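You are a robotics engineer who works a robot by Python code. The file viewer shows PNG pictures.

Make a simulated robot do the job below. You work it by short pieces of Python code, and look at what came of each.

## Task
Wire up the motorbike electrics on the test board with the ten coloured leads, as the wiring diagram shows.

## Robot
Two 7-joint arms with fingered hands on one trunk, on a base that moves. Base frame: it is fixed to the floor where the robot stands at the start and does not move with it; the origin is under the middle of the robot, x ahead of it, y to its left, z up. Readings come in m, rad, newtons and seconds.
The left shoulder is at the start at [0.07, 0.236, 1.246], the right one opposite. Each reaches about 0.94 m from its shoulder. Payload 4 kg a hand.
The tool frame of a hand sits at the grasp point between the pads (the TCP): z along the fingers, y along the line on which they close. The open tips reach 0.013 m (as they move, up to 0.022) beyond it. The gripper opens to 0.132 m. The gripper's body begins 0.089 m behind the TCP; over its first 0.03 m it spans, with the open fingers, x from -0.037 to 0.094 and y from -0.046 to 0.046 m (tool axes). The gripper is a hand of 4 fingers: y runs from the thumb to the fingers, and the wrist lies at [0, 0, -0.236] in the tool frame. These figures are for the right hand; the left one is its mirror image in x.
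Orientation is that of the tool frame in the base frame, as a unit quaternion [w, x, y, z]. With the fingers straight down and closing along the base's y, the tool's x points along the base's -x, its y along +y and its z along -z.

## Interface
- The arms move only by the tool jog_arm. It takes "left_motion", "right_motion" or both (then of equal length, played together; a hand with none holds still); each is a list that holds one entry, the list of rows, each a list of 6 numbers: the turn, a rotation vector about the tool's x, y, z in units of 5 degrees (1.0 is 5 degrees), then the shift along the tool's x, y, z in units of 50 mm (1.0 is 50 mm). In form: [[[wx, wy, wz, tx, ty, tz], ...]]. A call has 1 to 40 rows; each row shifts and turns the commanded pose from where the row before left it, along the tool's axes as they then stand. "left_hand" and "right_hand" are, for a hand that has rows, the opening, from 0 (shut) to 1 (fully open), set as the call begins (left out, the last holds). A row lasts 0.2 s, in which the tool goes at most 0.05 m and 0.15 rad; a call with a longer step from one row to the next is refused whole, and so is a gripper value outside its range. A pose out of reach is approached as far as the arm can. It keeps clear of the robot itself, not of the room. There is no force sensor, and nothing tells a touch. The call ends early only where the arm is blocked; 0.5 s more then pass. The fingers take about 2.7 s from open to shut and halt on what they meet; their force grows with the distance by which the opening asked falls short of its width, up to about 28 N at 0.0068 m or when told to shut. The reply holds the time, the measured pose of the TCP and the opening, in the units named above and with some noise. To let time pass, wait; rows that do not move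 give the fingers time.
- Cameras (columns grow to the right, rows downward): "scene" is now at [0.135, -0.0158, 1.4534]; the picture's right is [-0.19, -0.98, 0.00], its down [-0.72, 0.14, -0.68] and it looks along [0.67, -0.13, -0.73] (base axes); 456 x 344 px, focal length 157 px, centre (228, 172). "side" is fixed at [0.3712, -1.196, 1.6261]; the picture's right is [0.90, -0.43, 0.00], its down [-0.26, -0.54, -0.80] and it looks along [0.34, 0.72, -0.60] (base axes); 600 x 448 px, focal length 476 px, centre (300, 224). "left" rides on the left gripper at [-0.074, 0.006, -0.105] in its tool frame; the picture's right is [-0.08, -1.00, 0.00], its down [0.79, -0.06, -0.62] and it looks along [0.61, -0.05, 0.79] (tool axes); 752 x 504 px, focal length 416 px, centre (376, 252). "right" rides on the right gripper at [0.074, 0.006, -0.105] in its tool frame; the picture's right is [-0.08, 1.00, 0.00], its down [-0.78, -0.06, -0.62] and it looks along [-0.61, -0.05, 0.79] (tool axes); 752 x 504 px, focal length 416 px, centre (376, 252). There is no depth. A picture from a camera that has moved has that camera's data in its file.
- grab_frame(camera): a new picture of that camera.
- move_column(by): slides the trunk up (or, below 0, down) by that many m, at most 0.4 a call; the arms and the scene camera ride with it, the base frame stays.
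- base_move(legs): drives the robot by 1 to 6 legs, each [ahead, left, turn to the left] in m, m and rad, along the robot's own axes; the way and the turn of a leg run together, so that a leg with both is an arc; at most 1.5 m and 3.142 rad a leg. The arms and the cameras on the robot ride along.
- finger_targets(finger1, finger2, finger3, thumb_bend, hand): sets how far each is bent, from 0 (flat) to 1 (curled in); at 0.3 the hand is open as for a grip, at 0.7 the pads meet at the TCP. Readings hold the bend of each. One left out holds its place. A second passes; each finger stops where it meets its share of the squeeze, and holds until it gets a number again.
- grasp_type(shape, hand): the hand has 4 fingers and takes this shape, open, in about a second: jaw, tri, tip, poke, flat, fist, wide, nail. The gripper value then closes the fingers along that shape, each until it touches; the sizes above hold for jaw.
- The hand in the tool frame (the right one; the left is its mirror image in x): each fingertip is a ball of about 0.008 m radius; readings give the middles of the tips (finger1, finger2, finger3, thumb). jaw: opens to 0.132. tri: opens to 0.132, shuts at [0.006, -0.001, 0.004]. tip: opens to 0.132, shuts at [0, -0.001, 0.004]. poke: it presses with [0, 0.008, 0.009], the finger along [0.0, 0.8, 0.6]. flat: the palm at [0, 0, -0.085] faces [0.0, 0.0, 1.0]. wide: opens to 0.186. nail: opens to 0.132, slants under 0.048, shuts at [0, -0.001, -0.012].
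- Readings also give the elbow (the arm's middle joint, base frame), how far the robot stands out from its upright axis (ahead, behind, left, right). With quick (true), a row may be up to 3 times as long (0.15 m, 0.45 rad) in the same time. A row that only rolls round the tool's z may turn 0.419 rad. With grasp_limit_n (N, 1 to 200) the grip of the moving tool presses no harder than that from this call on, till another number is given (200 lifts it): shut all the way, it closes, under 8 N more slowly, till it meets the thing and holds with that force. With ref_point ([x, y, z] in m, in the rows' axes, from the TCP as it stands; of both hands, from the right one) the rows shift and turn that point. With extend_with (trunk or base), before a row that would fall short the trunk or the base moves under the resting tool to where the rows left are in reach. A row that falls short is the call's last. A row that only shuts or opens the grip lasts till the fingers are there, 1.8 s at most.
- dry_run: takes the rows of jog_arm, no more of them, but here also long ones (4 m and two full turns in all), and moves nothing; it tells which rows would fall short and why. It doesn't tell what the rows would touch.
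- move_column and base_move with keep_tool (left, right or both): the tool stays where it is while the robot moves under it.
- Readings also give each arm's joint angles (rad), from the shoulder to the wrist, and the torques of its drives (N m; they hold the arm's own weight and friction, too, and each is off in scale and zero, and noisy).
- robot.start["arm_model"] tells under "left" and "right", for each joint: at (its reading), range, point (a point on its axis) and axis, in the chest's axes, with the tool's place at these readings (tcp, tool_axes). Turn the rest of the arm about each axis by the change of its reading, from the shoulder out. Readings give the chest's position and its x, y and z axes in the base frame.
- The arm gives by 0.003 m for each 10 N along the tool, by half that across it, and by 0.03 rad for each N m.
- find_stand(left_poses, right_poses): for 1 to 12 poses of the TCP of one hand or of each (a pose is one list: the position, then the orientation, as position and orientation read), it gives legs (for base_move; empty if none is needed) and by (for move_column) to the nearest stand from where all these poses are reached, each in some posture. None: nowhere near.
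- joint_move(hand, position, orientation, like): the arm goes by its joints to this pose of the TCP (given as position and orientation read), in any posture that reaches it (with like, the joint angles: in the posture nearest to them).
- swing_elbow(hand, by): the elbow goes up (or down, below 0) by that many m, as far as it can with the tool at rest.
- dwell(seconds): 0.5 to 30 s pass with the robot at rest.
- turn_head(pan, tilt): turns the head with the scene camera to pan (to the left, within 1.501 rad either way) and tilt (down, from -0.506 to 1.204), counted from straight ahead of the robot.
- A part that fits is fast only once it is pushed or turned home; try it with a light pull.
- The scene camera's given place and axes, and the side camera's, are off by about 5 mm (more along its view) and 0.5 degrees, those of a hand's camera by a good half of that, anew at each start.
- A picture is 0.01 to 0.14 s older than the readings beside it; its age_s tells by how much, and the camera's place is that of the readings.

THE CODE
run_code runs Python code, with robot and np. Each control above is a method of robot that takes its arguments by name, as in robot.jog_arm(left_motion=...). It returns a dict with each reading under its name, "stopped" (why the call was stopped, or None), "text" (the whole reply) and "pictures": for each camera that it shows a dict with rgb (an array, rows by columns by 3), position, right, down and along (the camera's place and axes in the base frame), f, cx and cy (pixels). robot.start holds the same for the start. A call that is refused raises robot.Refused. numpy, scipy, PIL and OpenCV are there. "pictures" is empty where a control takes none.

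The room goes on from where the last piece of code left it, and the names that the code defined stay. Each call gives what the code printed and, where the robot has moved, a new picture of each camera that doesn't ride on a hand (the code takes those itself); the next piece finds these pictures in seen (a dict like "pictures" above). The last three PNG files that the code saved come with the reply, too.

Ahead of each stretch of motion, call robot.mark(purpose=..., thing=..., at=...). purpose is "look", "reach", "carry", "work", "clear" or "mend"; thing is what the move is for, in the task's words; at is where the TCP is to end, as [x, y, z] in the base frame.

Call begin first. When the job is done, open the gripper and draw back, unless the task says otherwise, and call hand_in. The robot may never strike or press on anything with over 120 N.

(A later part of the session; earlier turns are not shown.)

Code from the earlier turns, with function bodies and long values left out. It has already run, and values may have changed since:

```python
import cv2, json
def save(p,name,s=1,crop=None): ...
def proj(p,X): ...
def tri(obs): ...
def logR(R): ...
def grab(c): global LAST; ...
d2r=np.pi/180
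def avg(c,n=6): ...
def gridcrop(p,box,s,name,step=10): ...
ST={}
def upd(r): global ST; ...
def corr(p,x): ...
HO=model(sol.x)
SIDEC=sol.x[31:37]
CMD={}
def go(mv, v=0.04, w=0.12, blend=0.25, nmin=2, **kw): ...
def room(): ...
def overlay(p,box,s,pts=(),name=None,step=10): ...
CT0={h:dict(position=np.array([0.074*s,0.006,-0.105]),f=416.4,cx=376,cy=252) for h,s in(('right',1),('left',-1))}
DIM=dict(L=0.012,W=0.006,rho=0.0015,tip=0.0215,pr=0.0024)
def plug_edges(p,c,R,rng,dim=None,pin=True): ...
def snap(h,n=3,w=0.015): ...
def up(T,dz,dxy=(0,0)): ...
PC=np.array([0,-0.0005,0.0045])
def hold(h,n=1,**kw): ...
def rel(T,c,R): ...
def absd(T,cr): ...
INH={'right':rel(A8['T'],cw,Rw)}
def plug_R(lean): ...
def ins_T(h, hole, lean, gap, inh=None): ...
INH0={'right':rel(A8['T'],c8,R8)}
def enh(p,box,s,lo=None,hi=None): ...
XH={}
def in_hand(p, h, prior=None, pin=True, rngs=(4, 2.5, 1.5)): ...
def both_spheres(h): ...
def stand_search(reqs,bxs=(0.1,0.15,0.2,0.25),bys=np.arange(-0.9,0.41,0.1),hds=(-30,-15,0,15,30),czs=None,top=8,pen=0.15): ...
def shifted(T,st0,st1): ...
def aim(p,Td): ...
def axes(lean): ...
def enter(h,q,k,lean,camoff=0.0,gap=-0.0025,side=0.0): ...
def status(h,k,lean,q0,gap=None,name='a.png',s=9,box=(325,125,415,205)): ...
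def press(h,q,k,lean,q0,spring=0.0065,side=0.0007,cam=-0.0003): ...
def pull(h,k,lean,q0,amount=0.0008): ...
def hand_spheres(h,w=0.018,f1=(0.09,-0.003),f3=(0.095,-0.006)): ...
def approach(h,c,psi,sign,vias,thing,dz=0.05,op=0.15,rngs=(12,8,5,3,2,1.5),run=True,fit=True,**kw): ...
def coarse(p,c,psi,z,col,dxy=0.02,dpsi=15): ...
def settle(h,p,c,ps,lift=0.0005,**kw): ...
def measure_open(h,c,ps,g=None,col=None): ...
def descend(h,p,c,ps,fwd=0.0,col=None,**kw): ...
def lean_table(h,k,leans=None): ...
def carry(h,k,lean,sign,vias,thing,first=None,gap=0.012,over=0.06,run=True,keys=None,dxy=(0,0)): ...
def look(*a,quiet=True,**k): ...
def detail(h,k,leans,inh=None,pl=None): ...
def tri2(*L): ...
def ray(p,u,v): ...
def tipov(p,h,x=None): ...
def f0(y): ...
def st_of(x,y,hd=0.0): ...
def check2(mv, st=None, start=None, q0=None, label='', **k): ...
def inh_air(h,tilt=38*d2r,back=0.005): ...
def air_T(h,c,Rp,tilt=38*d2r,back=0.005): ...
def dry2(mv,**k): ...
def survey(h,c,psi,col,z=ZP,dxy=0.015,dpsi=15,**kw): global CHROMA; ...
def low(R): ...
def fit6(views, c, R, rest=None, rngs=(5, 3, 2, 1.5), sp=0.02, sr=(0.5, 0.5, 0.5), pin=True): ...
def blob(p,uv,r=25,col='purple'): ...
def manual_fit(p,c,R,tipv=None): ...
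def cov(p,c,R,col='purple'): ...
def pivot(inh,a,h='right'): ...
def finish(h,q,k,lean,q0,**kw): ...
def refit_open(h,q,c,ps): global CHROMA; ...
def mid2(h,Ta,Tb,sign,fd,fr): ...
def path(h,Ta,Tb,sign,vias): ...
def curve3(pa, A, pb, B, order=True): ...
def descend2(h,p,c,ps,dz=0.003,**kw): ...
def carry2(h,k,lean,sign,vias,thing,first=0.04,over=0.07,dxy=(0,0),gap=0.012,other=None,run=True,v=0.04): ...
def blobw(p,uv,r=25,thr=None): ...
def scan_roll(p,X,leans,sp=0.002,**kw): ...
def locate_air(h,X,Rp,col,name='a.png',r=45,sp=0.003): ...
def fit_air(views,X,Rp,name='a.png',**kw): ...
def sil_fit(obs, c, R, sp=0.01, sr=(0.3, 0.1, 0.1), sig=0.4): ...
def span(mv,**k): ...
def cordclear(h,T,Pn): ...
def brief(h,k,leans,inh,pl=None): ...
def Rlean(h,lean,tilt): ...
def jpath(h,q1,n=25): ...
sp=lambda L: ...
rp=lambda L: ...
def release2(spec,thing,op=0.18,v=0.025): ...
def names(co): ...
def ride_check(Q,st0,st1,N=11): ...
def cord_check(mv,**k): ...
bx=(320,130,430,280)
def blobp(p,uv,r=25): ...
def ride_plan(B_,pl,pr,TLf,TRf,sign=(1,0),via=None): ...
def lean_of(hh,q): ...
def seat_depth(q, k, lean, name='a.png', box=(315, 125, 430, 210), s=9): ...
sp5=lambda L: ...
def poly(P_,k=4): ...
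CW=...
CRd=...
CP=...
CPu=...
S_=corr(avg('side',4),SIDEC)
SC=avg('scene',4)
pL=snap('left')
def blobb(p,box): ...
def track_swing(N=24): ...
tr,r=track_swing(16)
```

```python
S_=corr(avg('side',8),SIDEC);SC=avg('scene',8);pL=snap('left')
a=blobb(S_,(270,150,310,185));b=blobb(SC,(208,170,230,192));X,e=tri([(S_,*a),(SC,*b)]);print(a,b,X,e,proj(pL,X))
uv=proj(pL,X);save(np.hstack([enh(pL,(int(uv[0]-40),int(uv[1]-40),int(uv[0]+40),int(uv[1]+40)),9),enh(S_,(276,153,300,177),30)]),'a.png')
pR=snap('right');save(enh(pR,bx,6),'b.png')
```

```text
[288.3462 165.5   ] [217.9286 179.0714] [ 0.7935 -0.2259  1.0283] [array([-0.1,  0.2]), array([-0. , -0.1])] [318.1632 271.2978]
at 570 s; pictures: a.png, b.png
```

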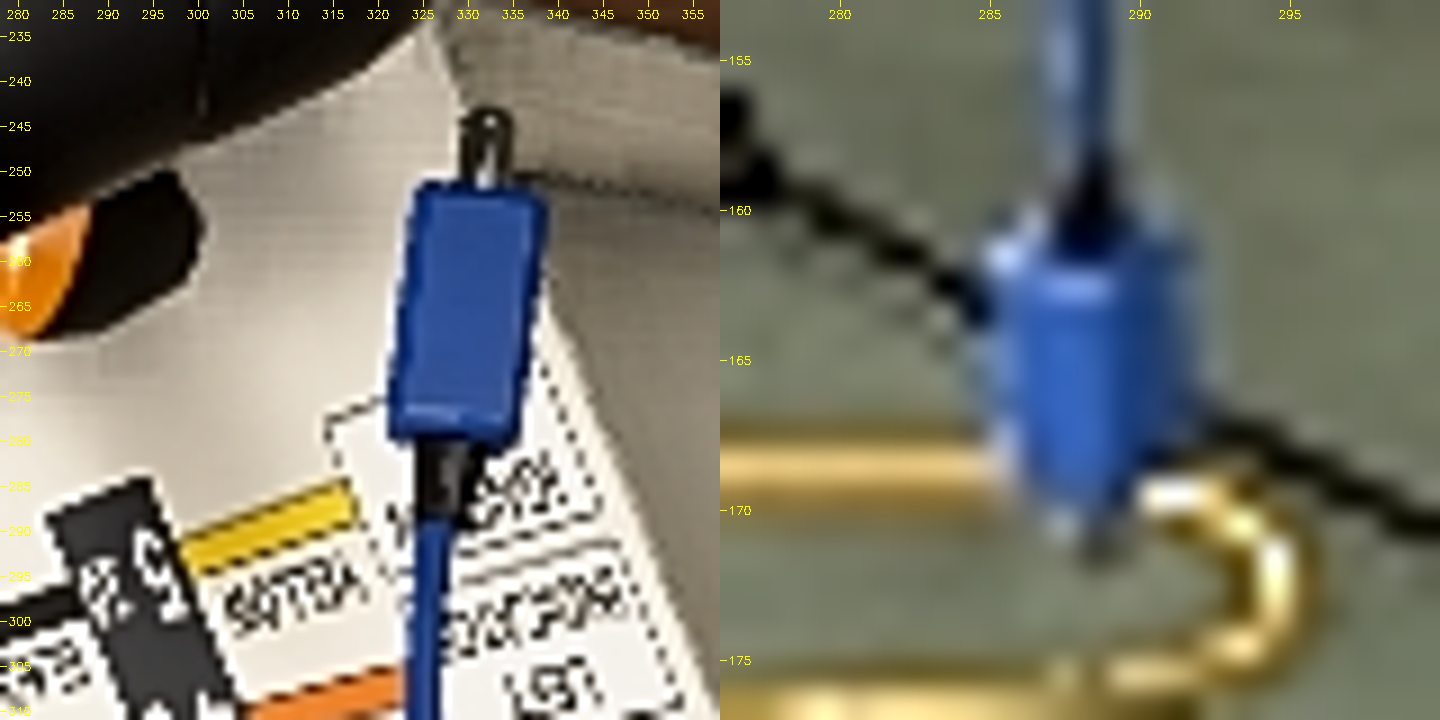

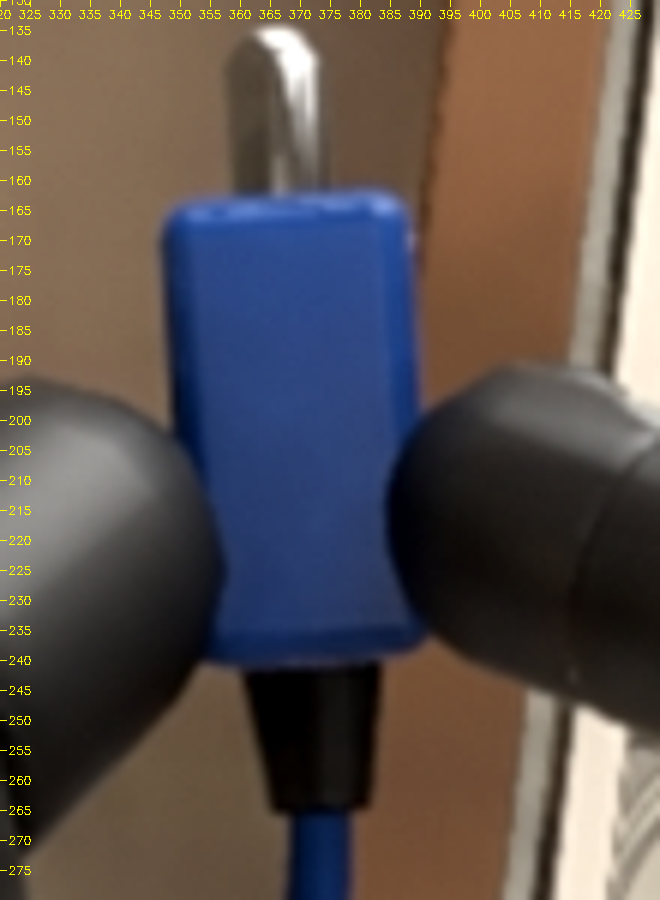

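```python
INHpick=INH['right']
for a_ in (8,12,16,20,24,28):
    cw,Rw=absd(pR['T'],pivot(INHpick,a_*d2r));E=plug_edges(pR,cw,Rw,1.5);print(a_,np.round([E['uv'][:,1].min(),E['uv'][:,1].max()],1),end=' | ')
cw,Rw=absd(pR['T'],pivot(INHpick,18*d2r))
OBh=[(pR,'f',(346.9,171),183),(pR,'f',(348.2,195),183),(pR,'f',(388.7,168),3),(pR,'p',(365.3,134.2),92),(pR,'f',(355,163.2),93),(pR,'f',(381,161.7),93),(pR,'r',(360,241.0),272),(pR,'r',(385,238.9),274)]
for sp_ in (0.001,0.004):
    c5,R5=sil_fit(OBh,cw,Rw,sp=sp_,sr=(0.03,0.2,0.05));c0,R0_=rel(pR['T'],c5,R5);print('tilt',np.degrees(np.arccos(R0_[2,0])),'pinch',np.round(R0_.T@(PC-c0)*1000,1))
for a_ in (6,12,18):
    print('pivot',a_);detail('right','RIND',(195,200,205,280,290,300,310,320),pivot(INHpick,a_*d2r))
```

```text
8 [140.7 247.6] | 12 [138.2 245.9] | 16 [136.1 245.7] | 20 [134.3 245.8] | 24 [132.9 245.8] | 28 [131.7 245.7] |   at [ 0.7841 -0.1805  1.4062] axis [-0.23   0.952 -0.201] face 193.5 res [-0.4 -0.3 -0.7  0.4  0.3  0.1  0.3  0.6] sd [0.5 0.2 0.2 1.7 0.8 0.8]
tilt 53.64428937344199 pinch [-5.9 -0.3  4.4]
  at [ 0.7844 -0.1804  1.4062] axis [-0.23   0.952 -0.199] face 193.5 res [-0.4 -0.3 -0.8  0.3  0.2  0.1  0.1  0.4] sd [0.5 0.2 0.2 1.7 0.9 0.9]
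tilt 53.65866920111796 pinch [-6.  -0.3  4.8]
pivot 6
r RIND 195 (np.float64(0.0059), 'key') {'REG': -2} later: {'COIL': -1}
r RIND 200 (np.float64(0.007), 'key') {} later: {'COIL': -3}
r RIND 205 (np.float64(0.0076), 'sCOIL') {} later: {'COIL': -6}
r RIND 280 (np.float64(-0.0095), 'rind') {} later: {}
r RIND 290 (np.float64(-0.0164), 'rind') {} later: {}
r RIND 300 (np.float64(-0.0165), 'rind') {} later: {}
r RIND 310 (np.float64(-0.0165), 'rind') {} later: {}
r RIND 320 (np.float64(-0.0165), 'rind') {} later: {}
pivot 12
r RIND 195 (np.float64(-0.0088), 'key') {'REG': 0} later: {'COIL': -3}
r RIND 200 (np.float64(-0.0061), 'key') {} later: {'COIL': -6}
r RIND 205 (np.float64(0.0043), 'key') {} later: {'COIL': -9}
r RIND 280 (np.float64(-0.0093), 'rind') {} later: {}
r RIND 290 (np.float64(-0.0138), 'rind') {} later: {}
r RIND 300 (np.float64(-0.0197), 'rind') {} later: {}
r RIND 310 (np.float64(-0.0197), 'rind') {} later: {}
r RIND 320 (np.float64(-0.0197), 'rind') {} later: {}
pivot 18
r RIND 195 (np.float64(-0.0228), 'key') {'REG': 2} later: {'COIL': -7}
r RIND 200 (np.float64(-0.0102), 'key') {} later: {'COIL': -10}
r RIND 205 (np.float64(0.0022), 'key') {} later: {'COIL': -11}
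r RIND 280 (np.float64(-0.0078), 'rind') {} later: {}
r RIND 290 (np.float64(-0.0136), 'rind') {} later: {}
r RIND 300 (np.float64(-0.0211), 'rind') {} later: {}
r RIND 310 (np.float64(-0.0231), 'rind') {} later: {}
r RIND 320 (np.float64(-0.0231), 'rind') {} later: {}
at 570 s; pictures: none, as the robot has not moved
```

```python
c5,R5=sil_fit(OBh,cw,Rw,sp=0.0007,sr=(0.03,0.2,0.05));INHb=rel(pR['T'],c5,R5)
print(np.round(hand_spheres('right')[np.abs(hand_spheres('right')[:,0])>0.04],3).tolist())
def clear_list(hh,k,lean,inh,gap=-0.010,N=4):
    T=ins_T(hh,HO[k],lean*d2r,gap,inh);S=both_spheres(hh);X_=np.c_[S[:,:3]@T[1].T+T[0],S[:,3]];O=room();o=[]
    for n_,(c_,hs,Rb) in O.items():
        if n_ in('s'+k,'mat'):continue
        q_=np.abs((X_[:,:3]-c_)@Rb)-hs;d=np.linalg.norm(np.maximum(q_,0),axis=1)+np.minimum(q_.max(1),0)-X_[:,3];i=d.argmin();o.append((round(d[i]*1000),n_,np.round(S[i,:3]*1000).astype(int).tolist()))
    print(lean,sorted(o)[:N])
for l in (200,203,206,209,212,215,220):clear_list('right','RIND',l,INHb)
o_,d_=ray(pL,329.8,265.8);X=tri([(S_,*a),(SC,*b),(pL,329.8,265.8),(pL,329.8,265.8)])[0];X=o_+d_*((X-o_)@d_);print(X,np.degrees(np.arctan2(-d_[1],-d_[0])))
CHROMA=True
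for l in (100,118,135):
    c6,R6,Es,I=fit6([pL],X,plug_R(l*d2r),rngs=(3,2,1.5),sp=0.002,sr=(0.5,0.1,0.1));print(np.round(c6,4),np.round(R6[:,0],2),round(np.arctan2(R6[1,2],R6[0,2])/d2r%360,1),I)
```

```text
at [ 0.784  -0.1806  1.4062] axis [-0.23   0.952 -0.201] face 193.5 res [-0.3 -0.3 -0.7  0.4  0.3  0.1  0.3  0.6] sd [0.4 0.2 0.2 1.7 0.8 0.8]
[[0.08, -0.004, -0.113, 0.017], [0.08, 0.016, -0.113, 0.017], [0.055, 0.006, -0.122, 0.008], [0.07, 0.006, -0.12, 0.008], [-0.052, 0.0, -0.135, 0.018]]
200 [(-8, 'key', [80, 16, -113]), (6, 'rREG', [-23, 78, 4]), (8, 'pREG', [-23, 78, 4]), (8, 'sCOIL', [23, 87, -25])]
203 [(-1, 'key', [80, 16, -113]), (6, 'sCOIL', [23, 93, -17]), (10, 'coil', [23, 51, -47]), (10, 'rREG', [-23, 78, 4])]
206 [(4, 'sCOIL', [23, 93, -17]), (6, 'key', [80, 16, -113]), (7, 'coil', [23, 51, -47]), (14, 'board', [23, 78, 4])]
209 [(3, 'sCOIL', [23, 73, -5]), (5, 'coil', [23, 51, -47]), (13, 'key', [80, 16, -113]), (14, 'board', [23, 78, 4])]
212 [(1, 'sCOIL', [23, 73, -5]), (3, 'coil', [23, 55, -39]), (14, 'board', [23, 78, 4]), (20, 'key', [80, 16, -113])]
215 [(-1, 'sCOIL', [23, 73, -5]), (1, 'coil', [23, 55, -39]), (14, 'board', [23, 78, 4]), (24, 'pREG', [-23, 78, 4])]
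220 [(-5, 'sCOIL', [23, 78, 4]), (-1, 'coil', [23, 60, -30]), (14, 'board', [23, 78, 4]), (24, 'table', [23, 78, 4])]
[ 0.8012 -0.2204  1.023 ] 120.60890486107643
[ 0.8017 -0.2213  1.0231] [ 0.02  0.05 -1.  ] 117.0 {'rms': array([0.25]), 'bias': np.float64(-0.31), 'sd': array([1. , 1.6, 0.6, 2.4, 3.3, 1. ]), 'cost': np.float64(4.2)}
[ 0.8017 -0.2213  1.023 ] [ 0.02  0.04 -1.  ] 117.3 {'rms': array([0.25]), 'bias': np.float64(-0.31), 'sd': array([1. , 1.6, 0.6, 2.4, 3.4, 0.7]), 'cost': np.float64(4.2)}
[ 0.8018 -0.2213  1.023 ] [ 0.02  0.05 -1.  ] 122.8 {'rms': array([0.24]), 'bias': np.float64(-0.3), 'sd': array([1. , 1.6, 0.6, 2. , 3.3, 0.8]), 'cost': np.float64(4.3)}
at 570 s; pictures: none, as the robot has not moved
```

```python
INH0['right']=INH['right']=INHb;XH['right']=np.zeros(6)
X=np.array([0.8017,-0.2213,1.023]);L=120*d2r;hv,sv=axes(L)
Tc=air_T('left',X,plug_R(L),35*d2r,0.0055);Tp=(Tc[0]+0.035*hv,Tc[1])
mv={'left':[Tp]};check2({'left':[Tp,Tc]})
if dry2(mv):
    robot.mark(purpose='reach',thing='free plug of the blue lead',at=[float(x) for x in Tc[0]])
    go(mv,v=0.03)
    P1,c6,R6=locate_air('left',X,plug_R(L),'blue')
```

```text
left 8 rows err 0.0000 margin 0.35 room 0.119 mat @6 end 0.119 mat q [ 1.46  0.44 -1.68  1.61 -0.81 -0.17  0.06]
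   arm-arm 0.120 @7 end 0.120
7 rows: every row is in reach
left 8 rows; err mm [ 1.2 -1.8 -1.7] deg [0.29 0.05 0.18] q [1.419, 0.536, -1.635, 1.724, -0.834, -0.216, 0.042]
  at [ 0.8015 -0.2256  1.0205] axis [ 0.082 -0.069 -0.994] face 119.9 {'rms': array([0.26]), 'bias': np.float64(-0.13), 'sd': array([1. , 1.6, 0.6, 1. , 3.2, 0.3]), 'cost': np.float64(7.1)}
at 572 s; pictures: scene, side, a.png
```

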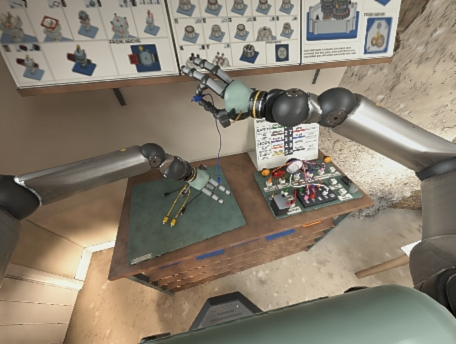

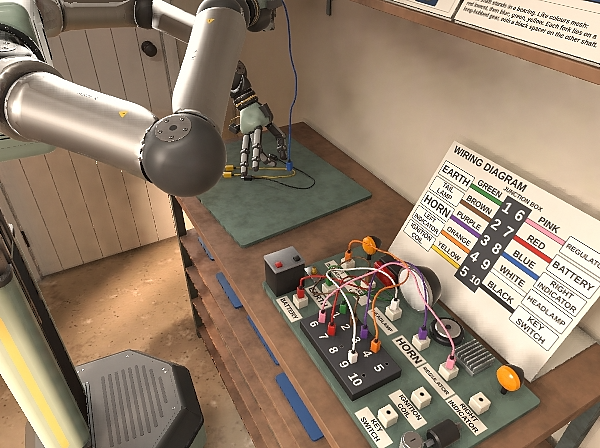

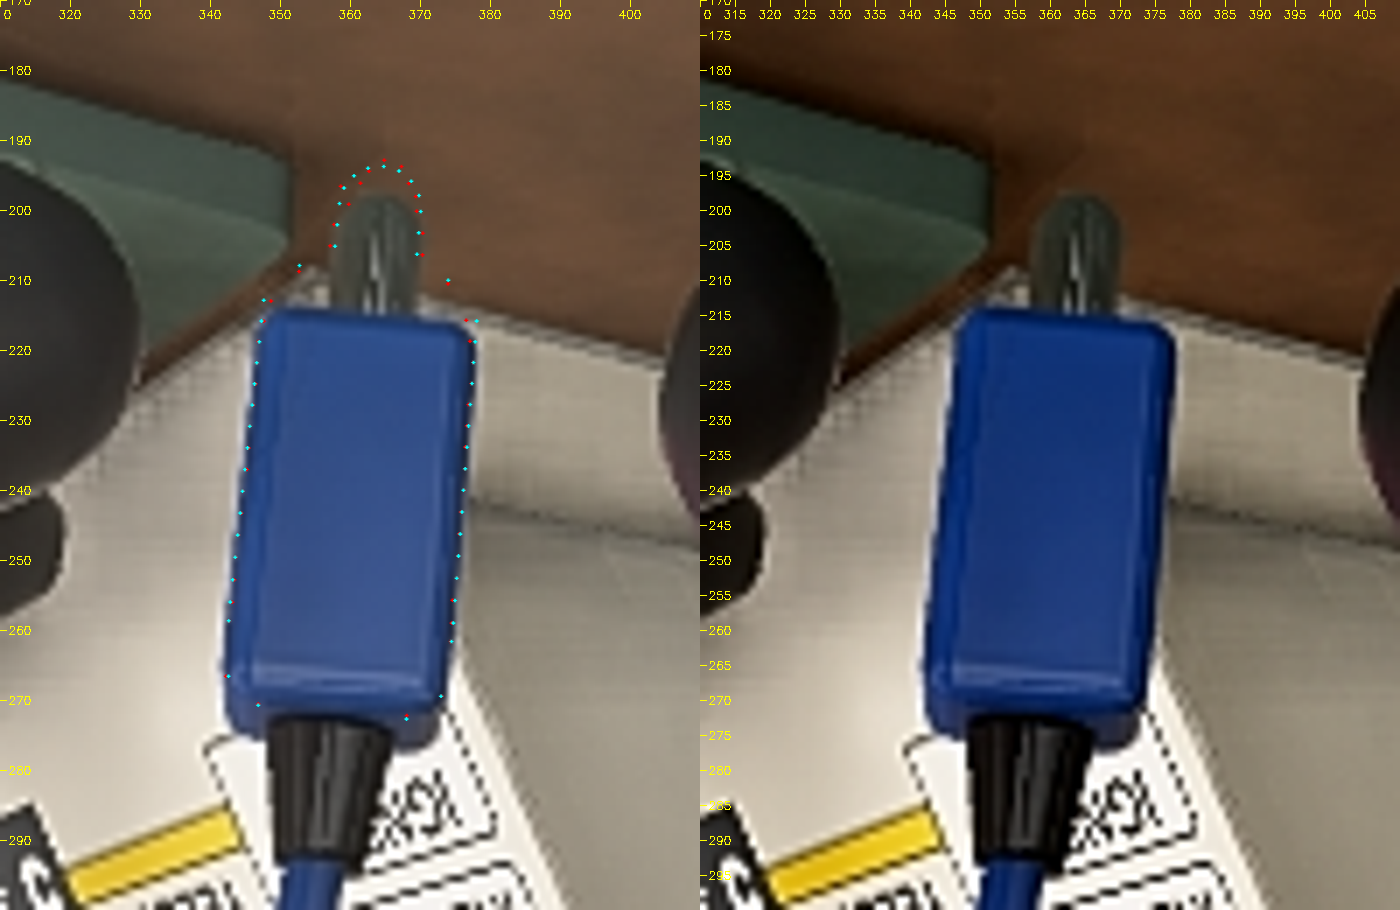

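```python
OB1=[(P1,'f',(346.4,219),175),(P1,'r',(341.8,266),175),(P1,'f',(378.0,221),-5),(P1,'r',(374.2,266),-5),(P1,'p',(364.7,197.7),86),(P1,'f',(362,214.8),86),(P1,'r',(347,275.3),265),(P1,'r',(368,277.3),265)]
cc,RR=sil_fit(OB1,X,plug_R(L),sp=0.02,sr=(0.05,0.05,0.05))
S_=corr(avg('side',8),SIDEC);a=blobb(S_,(280,155,300,180));print(a,proj(S_,cc),tri([(S_,*a),(P1,360,246)]))
Tc=aim(P1,air_T('left',cc,RR,35*d2r,0.0058));print(np.round((Tc[0]-CMD['left'][0])*1000,1))
go({'left':[Tc]},v=0.012)
P2=snap('left');cil=inh_air('left',35*d2r,0.0058);cw,Rw=absd(P2['T'],cil);E=plug_edges(P2,cw,Rw,1.5)
save(np.hstack([enh(P2,bx,6),overlay(P2,bx,6,[(E['uv'],(0,255,255))])]),'a.png')
```

```text
at [ 0.8034 -0.2287  1.0217] axis [ 0.028  0.017 -0.999] face 124.8 res [-0.3 -0.  -0.3 -0.   0.1  0.1  0.1 -0. ] sd [0.6 1.  0.4 1.2 1.4 0.4]
[289.4167 166.0833] [292.2354 167.5945] (array([ 0.7988, -0.2219,  1.0241]), [array([ 0.1, -0.1]), array([-0.6, -0.8])])
[ 17.5 -36.2   0.6]
left 5 rows; err mm [ 0.5 -3.2  0.5] deg [ 0.2  -0.01  0.02] q [1.44, 0.417, -1.649, 1.656, -0.841, -0.3, 0.145]
at 574 s; pictures: scene, side, a.png
```

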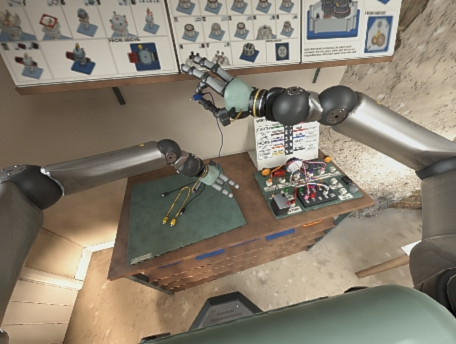

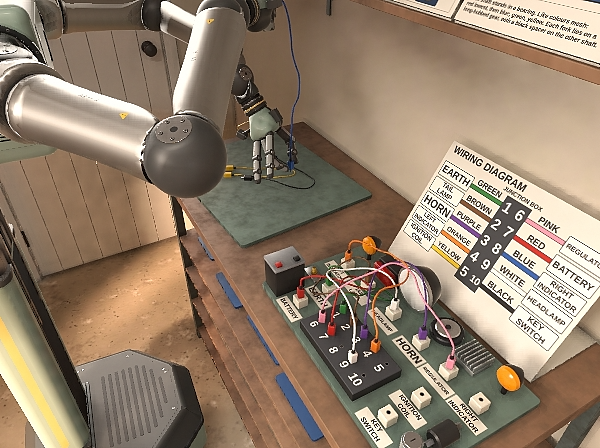

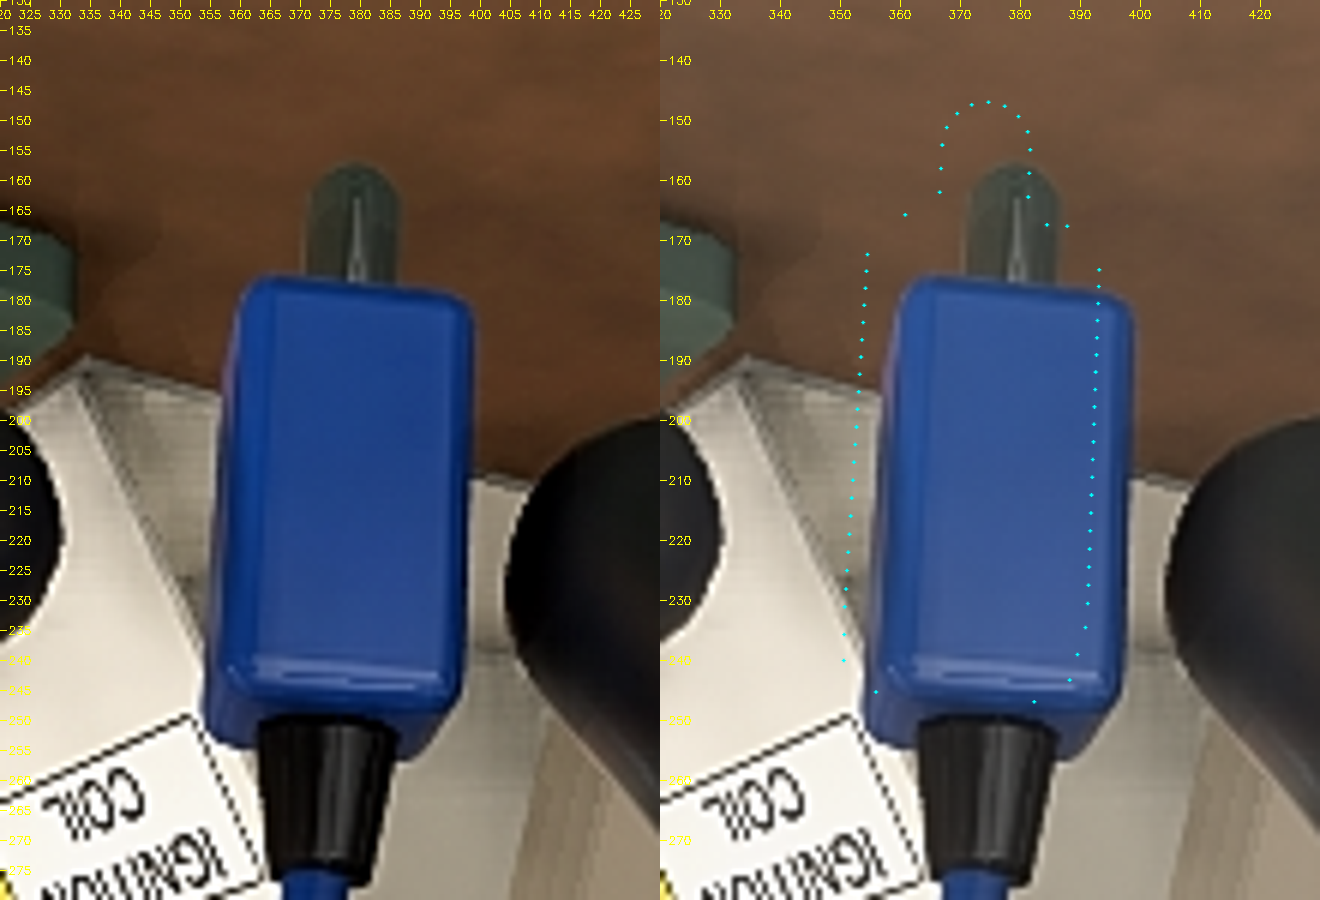

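```python
P2=snap('left')
OB2=[(P2,'f',(359.3,181),174),(P2,'r',(353.8,248),174),(P2,'f',(399.2,184),-2),(P2,'r',(397.2,242),-2),(P2,'p',(379.3,157.0),87),(P2,'f',(367,176.0),85),(P2,'f',(392,178.4),85),(P2,'r',(361,255.0),265),(P2,'r',(385,257.0),265)]
c2,R2=sil_fit(OB2,cc,RR,sp=0.02,sr=(0.2,0.05,0.05));c0,R0_=rel(P2['T'],c2,R2);print('pinch in plug frame',np.round(R0_.T@(PC-c0)*1000,1))
E=plug_edges(P2,c2,R2,1.5);A_=overlay(P2,bx,6,[(E['uv'],(0,255,255))])
Tc=aim(P2,air_T('left',c2,R2,35*d2r,0.0058));print(np.round((Tc[0]-CMD['left'][0])*1000,1),np.round(logR(Tc[1]@CMD['left'][1].T)/d2r,1))
save(A_,'a.png')
```

```text
at [ 0.805  -0.2306  1.0264] axis [ 0.025  0.035 -0.999] face 118.9 res [ 0.2 -0.3  0.2 -0.2 -0.1 -0.   0.2 -0.   0.1] sd [0.5 0.6 0.3 1.2 1.  0.3]
pinch in plug frame [-3.   2.   1.9]
[ 2.8 -0.7  2.8] [ 1.2  0.3 -5.7]
at 574 s; pictures: a.png
```

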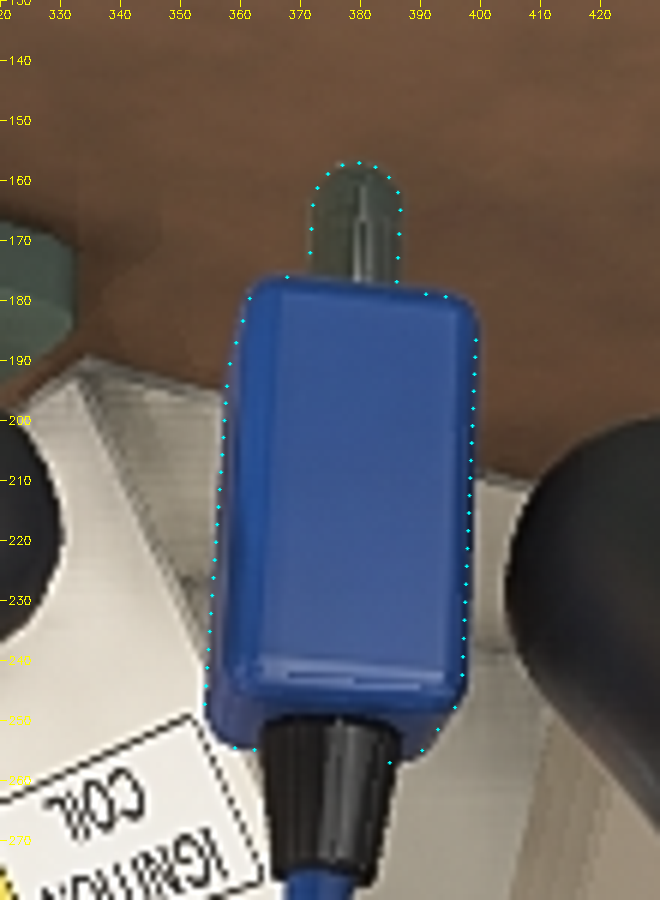

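```python
Tc=(Tc[0]+0.0006*hv,Tc[1]);go({'left':[Tc]},v=0.006)
P3=snap('left');CHROMA=False;c3,R3,Es,I=fit6([P3],c2,R2,rngs=(4,2.5,1.5,1.5),sp=0.002,sr=(0.05,0.02,0.04));c0,R0_=rel(P3['T'],c3,R3);dd=R0_.T@(PC-c0)*1000;print('pinch in plug frame',np.round(dd,1),I)
A_=overlay(P3,bx,6,[(Es[0]['e'],(255,0,0)),(Es[0]['uv'],(0,255,255))])
if -8<dd[0]<-3.5 and abs(dd[1])<2 and abs(dd[2])<2.5:
    hold('left',1,left_hand=0.02);P5=snap('left');print(ST['left_opening']);INH0['left']=INH['left']=(c0,R0_);XH['left']=np.zeros(6)
    cl,Rl,E=in_hand(P5,'left',rngs=(7,4,2.5,1.5));print(np.round(E['x']*[1e3,1e3,1e3,57,57,57],1),E['rms'],E['bias'])
    A_=np.hstack([A_,overlay(P5,bx,6,[(E['e'],(255,0,0)),(E['uv'],(0,255,255))])])
save(A_,'a.png')
```

```text
left 2 rows; err mm [-0.3 -1.8  0.2] deg [ 0.04 -0.31  0.22] q [1.459, 0.414, -1.655, 1.621, -0.846, -0.223, 0.051]
pinch in plug frame [-6.2 -0.6  1.5] {'rms': array([0.29]), 'bias': np.float64(0.42), 'sd': array([0.5, 0.8, 0.4, 0.6, 0.9, 0.2]), 'cost': np.float64(10.0)}
0.0094
[-1.5  2.7 -0.   0.2 -0.  -7.2] 0.4467982788748464 0.33318175442800074
at 577 s; pictures: scene, side, a.png
```

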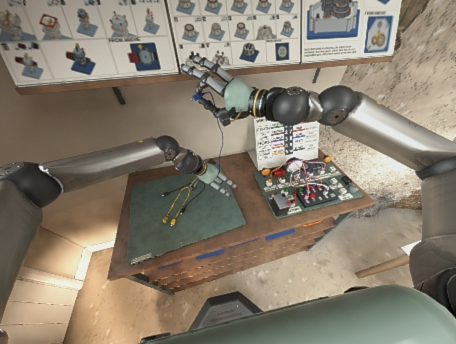

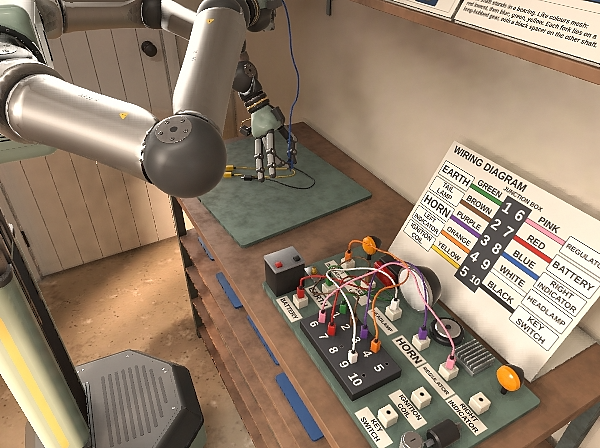

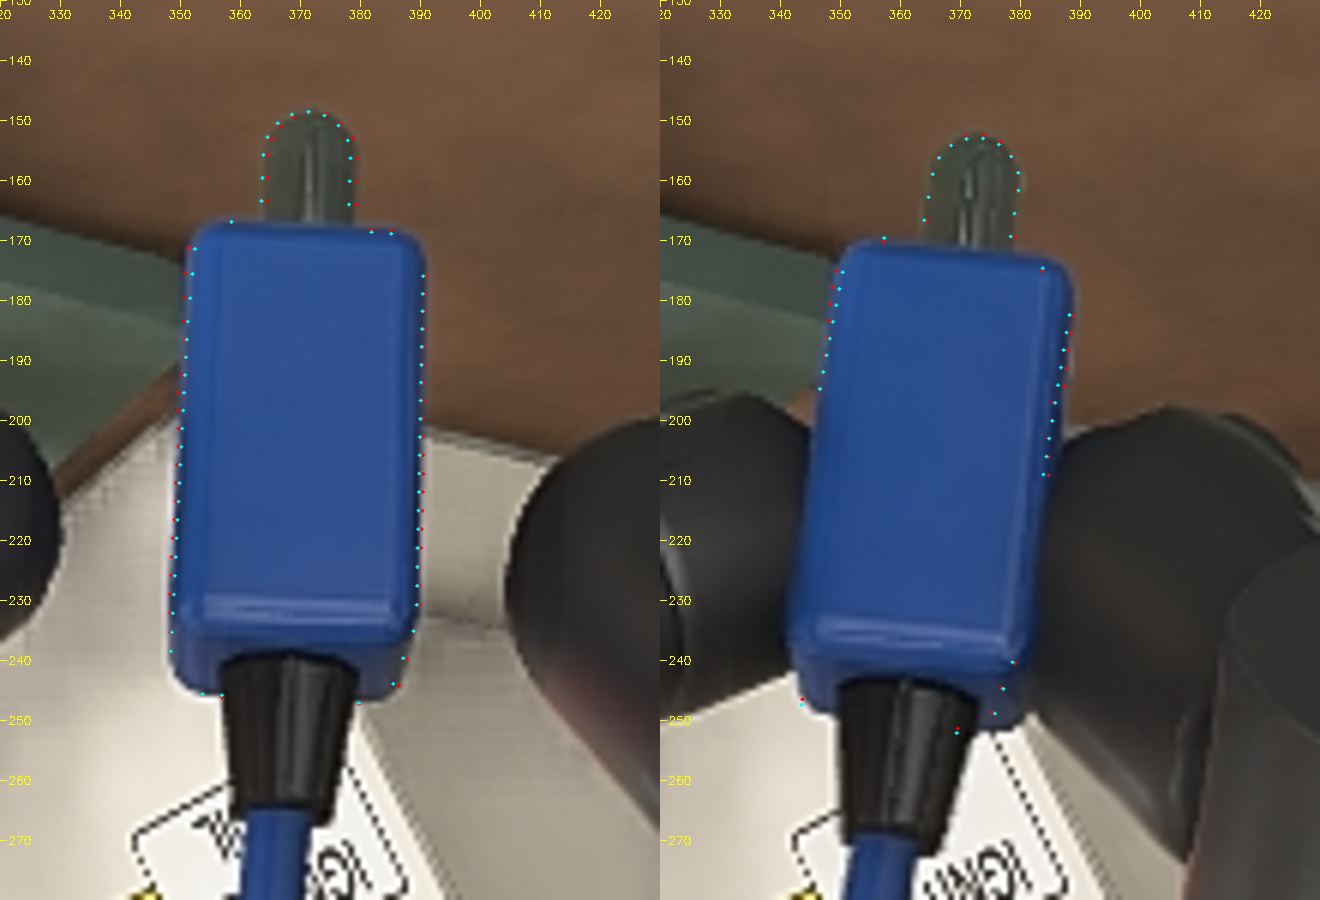

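```python
OB5=[(P5,'f',(348.6,176),172),(P5,'r',(341.2,238),172),(P5,'f',(389.0,180),-6),(P5,'r',(382.2,240),-6),(P5,'p',(372.8,152.0),83),(P5,'f',(357,170.0),83),(P5,'f',(381,172.8),83),(P5,'r',(348,249.0),263),(P5,'r',(376,251.8),263)]
for sp_ in (0.01,0.0005):
    c5,R5=sil_fit(OB5,cl,Rl,sp=sp_,sr=(0.05,0.02,0.1));c0,R0_=rel(P5['T'],c5,R5);print('pinch in plug frame',np.round(R0_.T@(PC-c0)*1000,1),'tilt',np.degrees(np.arccos(R0_[2,0])))
dz_=(R0_.T@(PC-c0))[2];dr=CT0['left']['position']-c0;dr/=np.linalg.norm(dr);c0=c0+dr*(dz_-0.0003)/(dr@R0_[:,2]);print(np.round(R0_.T@(PC-c0)*1000,1))
INH0['left']=INH['left']=(c0,R0_);XH['left']=np.zeros(6)
for l in (112,116,120,124,128):clear_list('left','J8',l,INH['left'])
stand_search([('left',ins_T('left',HO['J8'],120*d2r,0.0)),('right',ins_T('right',HO['RIND'],208*d2r,0.0))],bxs=(0.05,0.08,0.11,0.14,0.17),bys=np.arange(-0.85,-0.5,0.05),hds=(-10,0,10),top=8,pen=0.1)
```

```text
at [ 0.8021 -0.2305  1.0276] axis [ 0.085  0.053 -0.995] face 118.3 res [-0.9 -0.1 -0.9 -0.1  0.1  0.3  0.2 -0.1  0.6] sd [0.3 0.5 0.2 2.6 0.8 0.3]
pinch in plug frame [-4.1 -2.4  0.4] tilt 34.58564410507021
  at [ 0.8024 -0.231   1.0274] axis [ 0.082  0.058 -0.995] face 117.8 res [-1.  -0.2 -1.  -0.2 -0.1  0.1 -0.  -0.3  0.3] sd [0.2 0.4 0.2 1.8 0.8 0.3]
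pinch in plug frame [-4.3 -2.4  1. ] tilt 34.948741645321455
[-4.  -2.4  0.3]
112 [(3, 'rJ2', [0, -40, -28]), (5, 'pJ2', [0, -36, -20]), (6, 'jbox', [0, -18, 5]), (11, 'pJ3', [0, -32, -12])]
116 [(5, 'rJ2', [0, -40, -28]), (6, 'jbox', [0, -18, 5]), (7, 'pJ2', [0, -36, -20]), (9, 'pJ7', [0, -27, -12])]
120 [(6, 'jbox', [0, -18, 5]), (7, 'pJ7', [0, -27, -12]), (7, 'rJ2', [0, -40, -28]), (8, 'pJ2', [0, -36, -20])]
124 [(5, 'pJ7', [0, -27, -12]), (6, 'jbox', [0, -18, 5]), (8, 'rJ7', [0, -32, -20]), (10, 'pJ2', [0, -32, -12])]
128 [(3, 'pJ7', [0, -27, -12]), (6, 'jbox', [0, -18, 5]), (6, 'rJ7', [0, -32, -20]), (12, 'pJ2', [0, -32, -12])]
[ 0.18 -0.55  0.    1.38] [0.64 0.89] [ 1.1  0.2 -1.6  1.6 -0.8 -0.5  0. ] [ 0.3  1.  -0.5  1.5 -0.6 -0.  -0.7]
[ 0.15 -0.55  0.    1.38] [0.61 0.87] [ 1.1  0.2 -1.6  1.5 -0.8 -0.4 -0. ] [ 0.5  0.9 -0.6  1.4 -0.6  0.  -0.7]
[ 0.12 -0.55  0.    1.38] [0.58 0.85] [ 1.2  0.2 -1.5  1.4 -0.8 -0.4 -0.1] [ 0.6  0.9 -0.7  1.2 -0.6  0.  -0.7]
[ 0.19 -0.6   0.    1.38] [0.75 0.82] [ 1.2  0.4 -1.7  1.7 -0.7 -0.4  0.1] [ 0.3  0.9 -0.4  1.6 -0.6 -0.2 -0.7]
[ 0.16 -0.6   0.    1.38] [0.74 0.89] [ 1.3  0.3 -1.7  1.6 -0.7 -0.4  0.1] [ 0.4  0.9 -0.6  1.5 -0.6 -0.1 -0.7]
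[  0.18  -0.55 -10.     1.38] [0.74 0.81] [ 1.2  0.4 -1.7  1.8 -0.7 -0.5  0.2] [ 0.6  0.8 -0.7  1.3 -0.7 -0.  -0.7]
[ 0.13 -0.6   0.    1.38] [0.71 0.87] [ 1.3  0.3 -1.7  1.5 -0.7 -0.3  0. ] [ 0.5  0.8 -0.6  1.3 -0.6 -0.1 -0.7]
[  0.15  -0.55 -10.     1.38] [0.76 0.83] [ 1.2  0.4 -1.7  1.7 -0.7 -0.4  0.2] [ 0.8  0.7 -0.9  1.2 -0.6  0.  -0.7]
at 577 s; pictures: none, as the robot has not moved
```

```python
LL,LR=119*d2r,208*d2r
TLf=ins_T('left',HO['J8'],LL,0.012);TRf=ins_T('right',HO['RIND'],LR,0.012)
B_=(0.15,-0.70,0.0)
mv=ride_plan(B_,(0.665,-0.665,1.14),(0.83,-0.93,1.16),TLf,TRf,sign=(0,-1),via={'right':(0.0,0,0.0)})
for nm,Cc in(('white',CW),('red',CRd),('pink',CP),('purple',CPu)):print(nm,cordclear('left',up(TLf,-0.022),Cc),cordclear('right',up(TRf,-0.022),Cc)[0])
```

```text
[ 0.708 -0.129  1.14 ] [ 0.868 -0.398  1.16 ]
 left 12 rows err 0.0000 margin 0.41 room 0.132 mat @1 end 0.226 shelf q [ 1.7   0.8  -1.66  2.1  -0.93 -0.04  0.3 ]
 right 12 rows err 0.0000 margin 0.33 room 0.124 shelf @5 end 0.152 diagram q [ 1.37  1.13 -1.41  1.88 -0.64 -0.22  0.06]
   arm-arm 0.101 @6 end 0.203
  span now 0.377 max 0.362 end 0.313
  ride {'left': [(np.float64(0.1496), 'term'), np.float64(0.138)], 'right': [(np.float64(0.1376), 'diagram'), np.float64(0.111)]}
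 left 7 rows err 0.0000 margin 0.43 room 0.023 rJ7 @5 end 0.017 rJ7 q [ 1.36  0.61 -1.81  1.8  -0.63 -0.24 -0.  ]
 right 7 rows err 0.0000 margin 0.65 room 0.033 rind @5 end 0.018 sCOIL q [ 1.02  0.94 -1.54  1.6  -0.18 -0.23 -0.22]
   arm-arm 0.140 @4 end 0.140
white (-3, array([-0.   , -0.041, -0.055]), array([ 0.719, -0.661,  0.985])) 118
red (-8, array([-0.   , -0.038, -0.067]), array([ 0.705, -0.653,  0.982])) 178
pink (1, array([-0.   , -0.038, -0.067]), array([ 0.709, -0.64 ,  0.985])) 31
purple (25, array([-0.   , -0.025, -0.012]), array([ 0.738, -0.708,  0.95 ])) 66
at 577 s; pictures: none, as the robot has not moved
```

```python
if dry2(mv):
    robot.mark(purpose='carry',thing='blue lead',at=[float(x) for x in TLf[0]])
    r=go(mv,v=0.03,w=0.10);print(ST['left_opening'],ST['right_opening'])
pL=snap('left');pR=snap('right');save(np.hstack([pL['rgb'],pR['rgb']]),'b.png')
SC=avg('scene',8);gridcrop(SC,(140,90,320,240),6,'a.png',20)
```

```text
12 rows: every row is in reach
left 16 rows; err mm [-0.3 -3.5 -1.1] deg [ 0.04  0.09 -0.04] q [1.606, 0.791, -1.525, 2.105, -1.021, -0.068, 0.293]
right 16 rows; err mm [-0.8 -3.1  0. ] deg [ 0.01 -0.28 -0.05] q [1.379, 1.145, -1.408, 1.895, -0.639, -0.218, 0.065]
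0.0096 0.0092
at 581 s; pictures: scene, side, b.png, a.png
```

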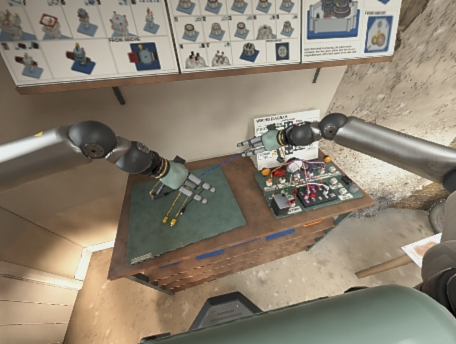

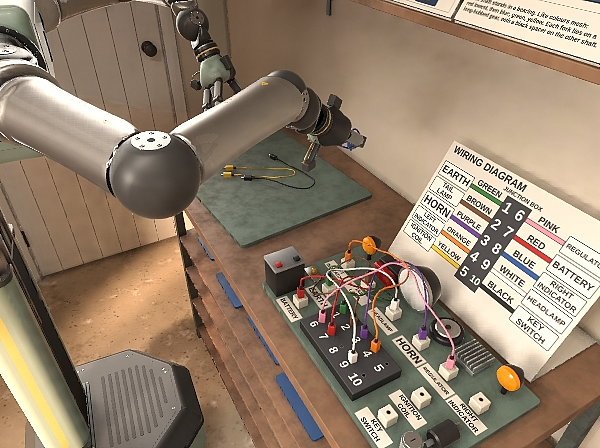

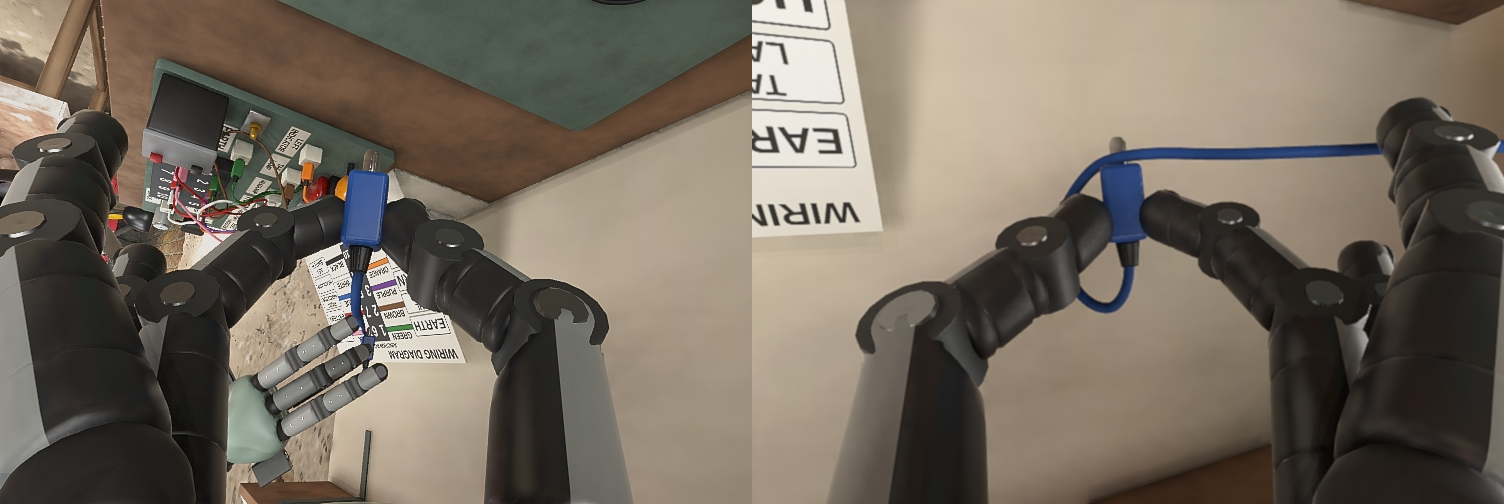

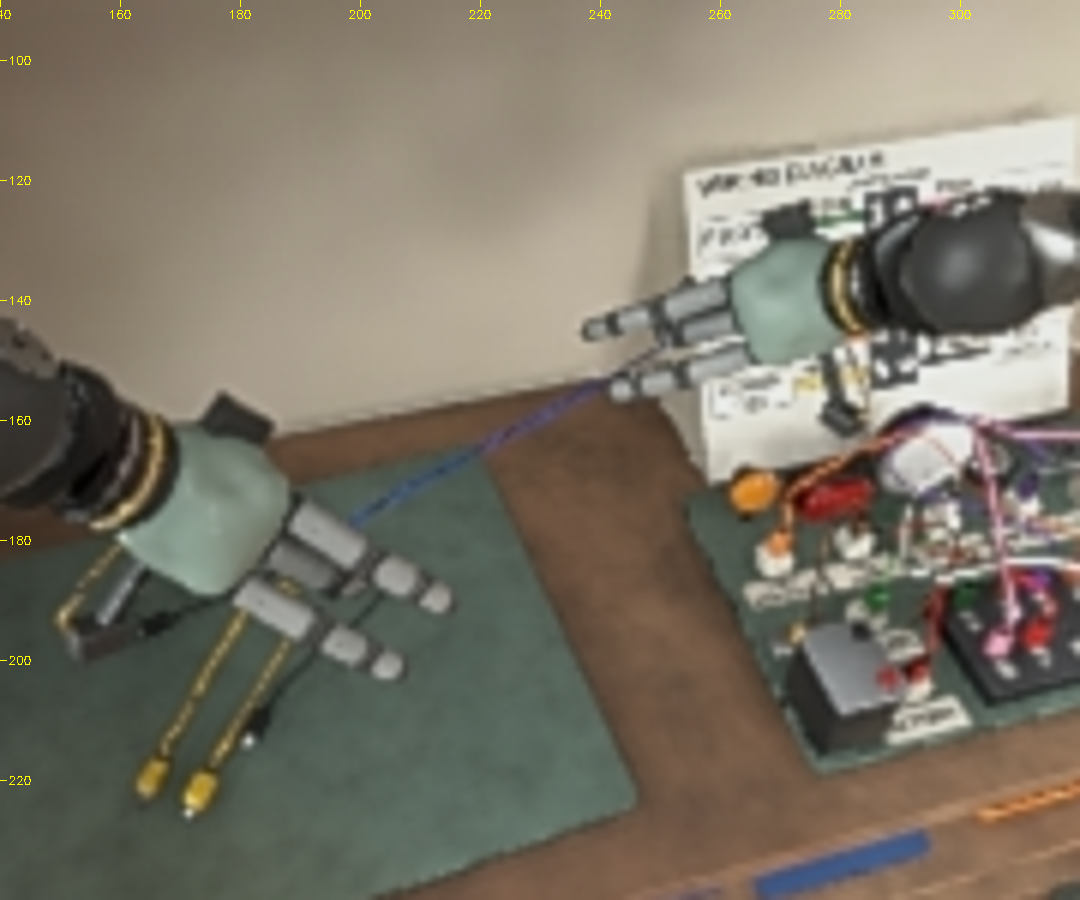

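```python
S_=corr(avg('side',8),SIDEC)
save(np.hstack([enh(pR,(290,120,450,330),4),enh(pL,(300,280,420,420),6)]),'a.png');save(enh(S_,(320,110,380,170),14),'b.png')
print(CMD['right'][0],CMD['left'][0],np.round(CMD['right'][1],2))
cl,Rl=absd(pR['T'],INH['right']);print('pin tip',cl+Rl[:,0]*DIM['tip'],proj(pL,cl+Rl[:,0]*DIM['tip']),proj(pL,cl),proj(S_,cl))
```

```text
[ 0.8675 -0.3976  1.16  ] [ 0.7079 -0.1293  1.14  ] [[-0.52 -0.49  0.7 ]
 [-0.28  0.87  0.4 ]
 [-0.81  0.01 -0.59]]
pin tip [ 0.8742 -0.3976  1.1297] [369.017  327.4074] [366.7274 348.7865] [353.2459 143.4829]
at 581 s; pictures: a.png, b.png
```

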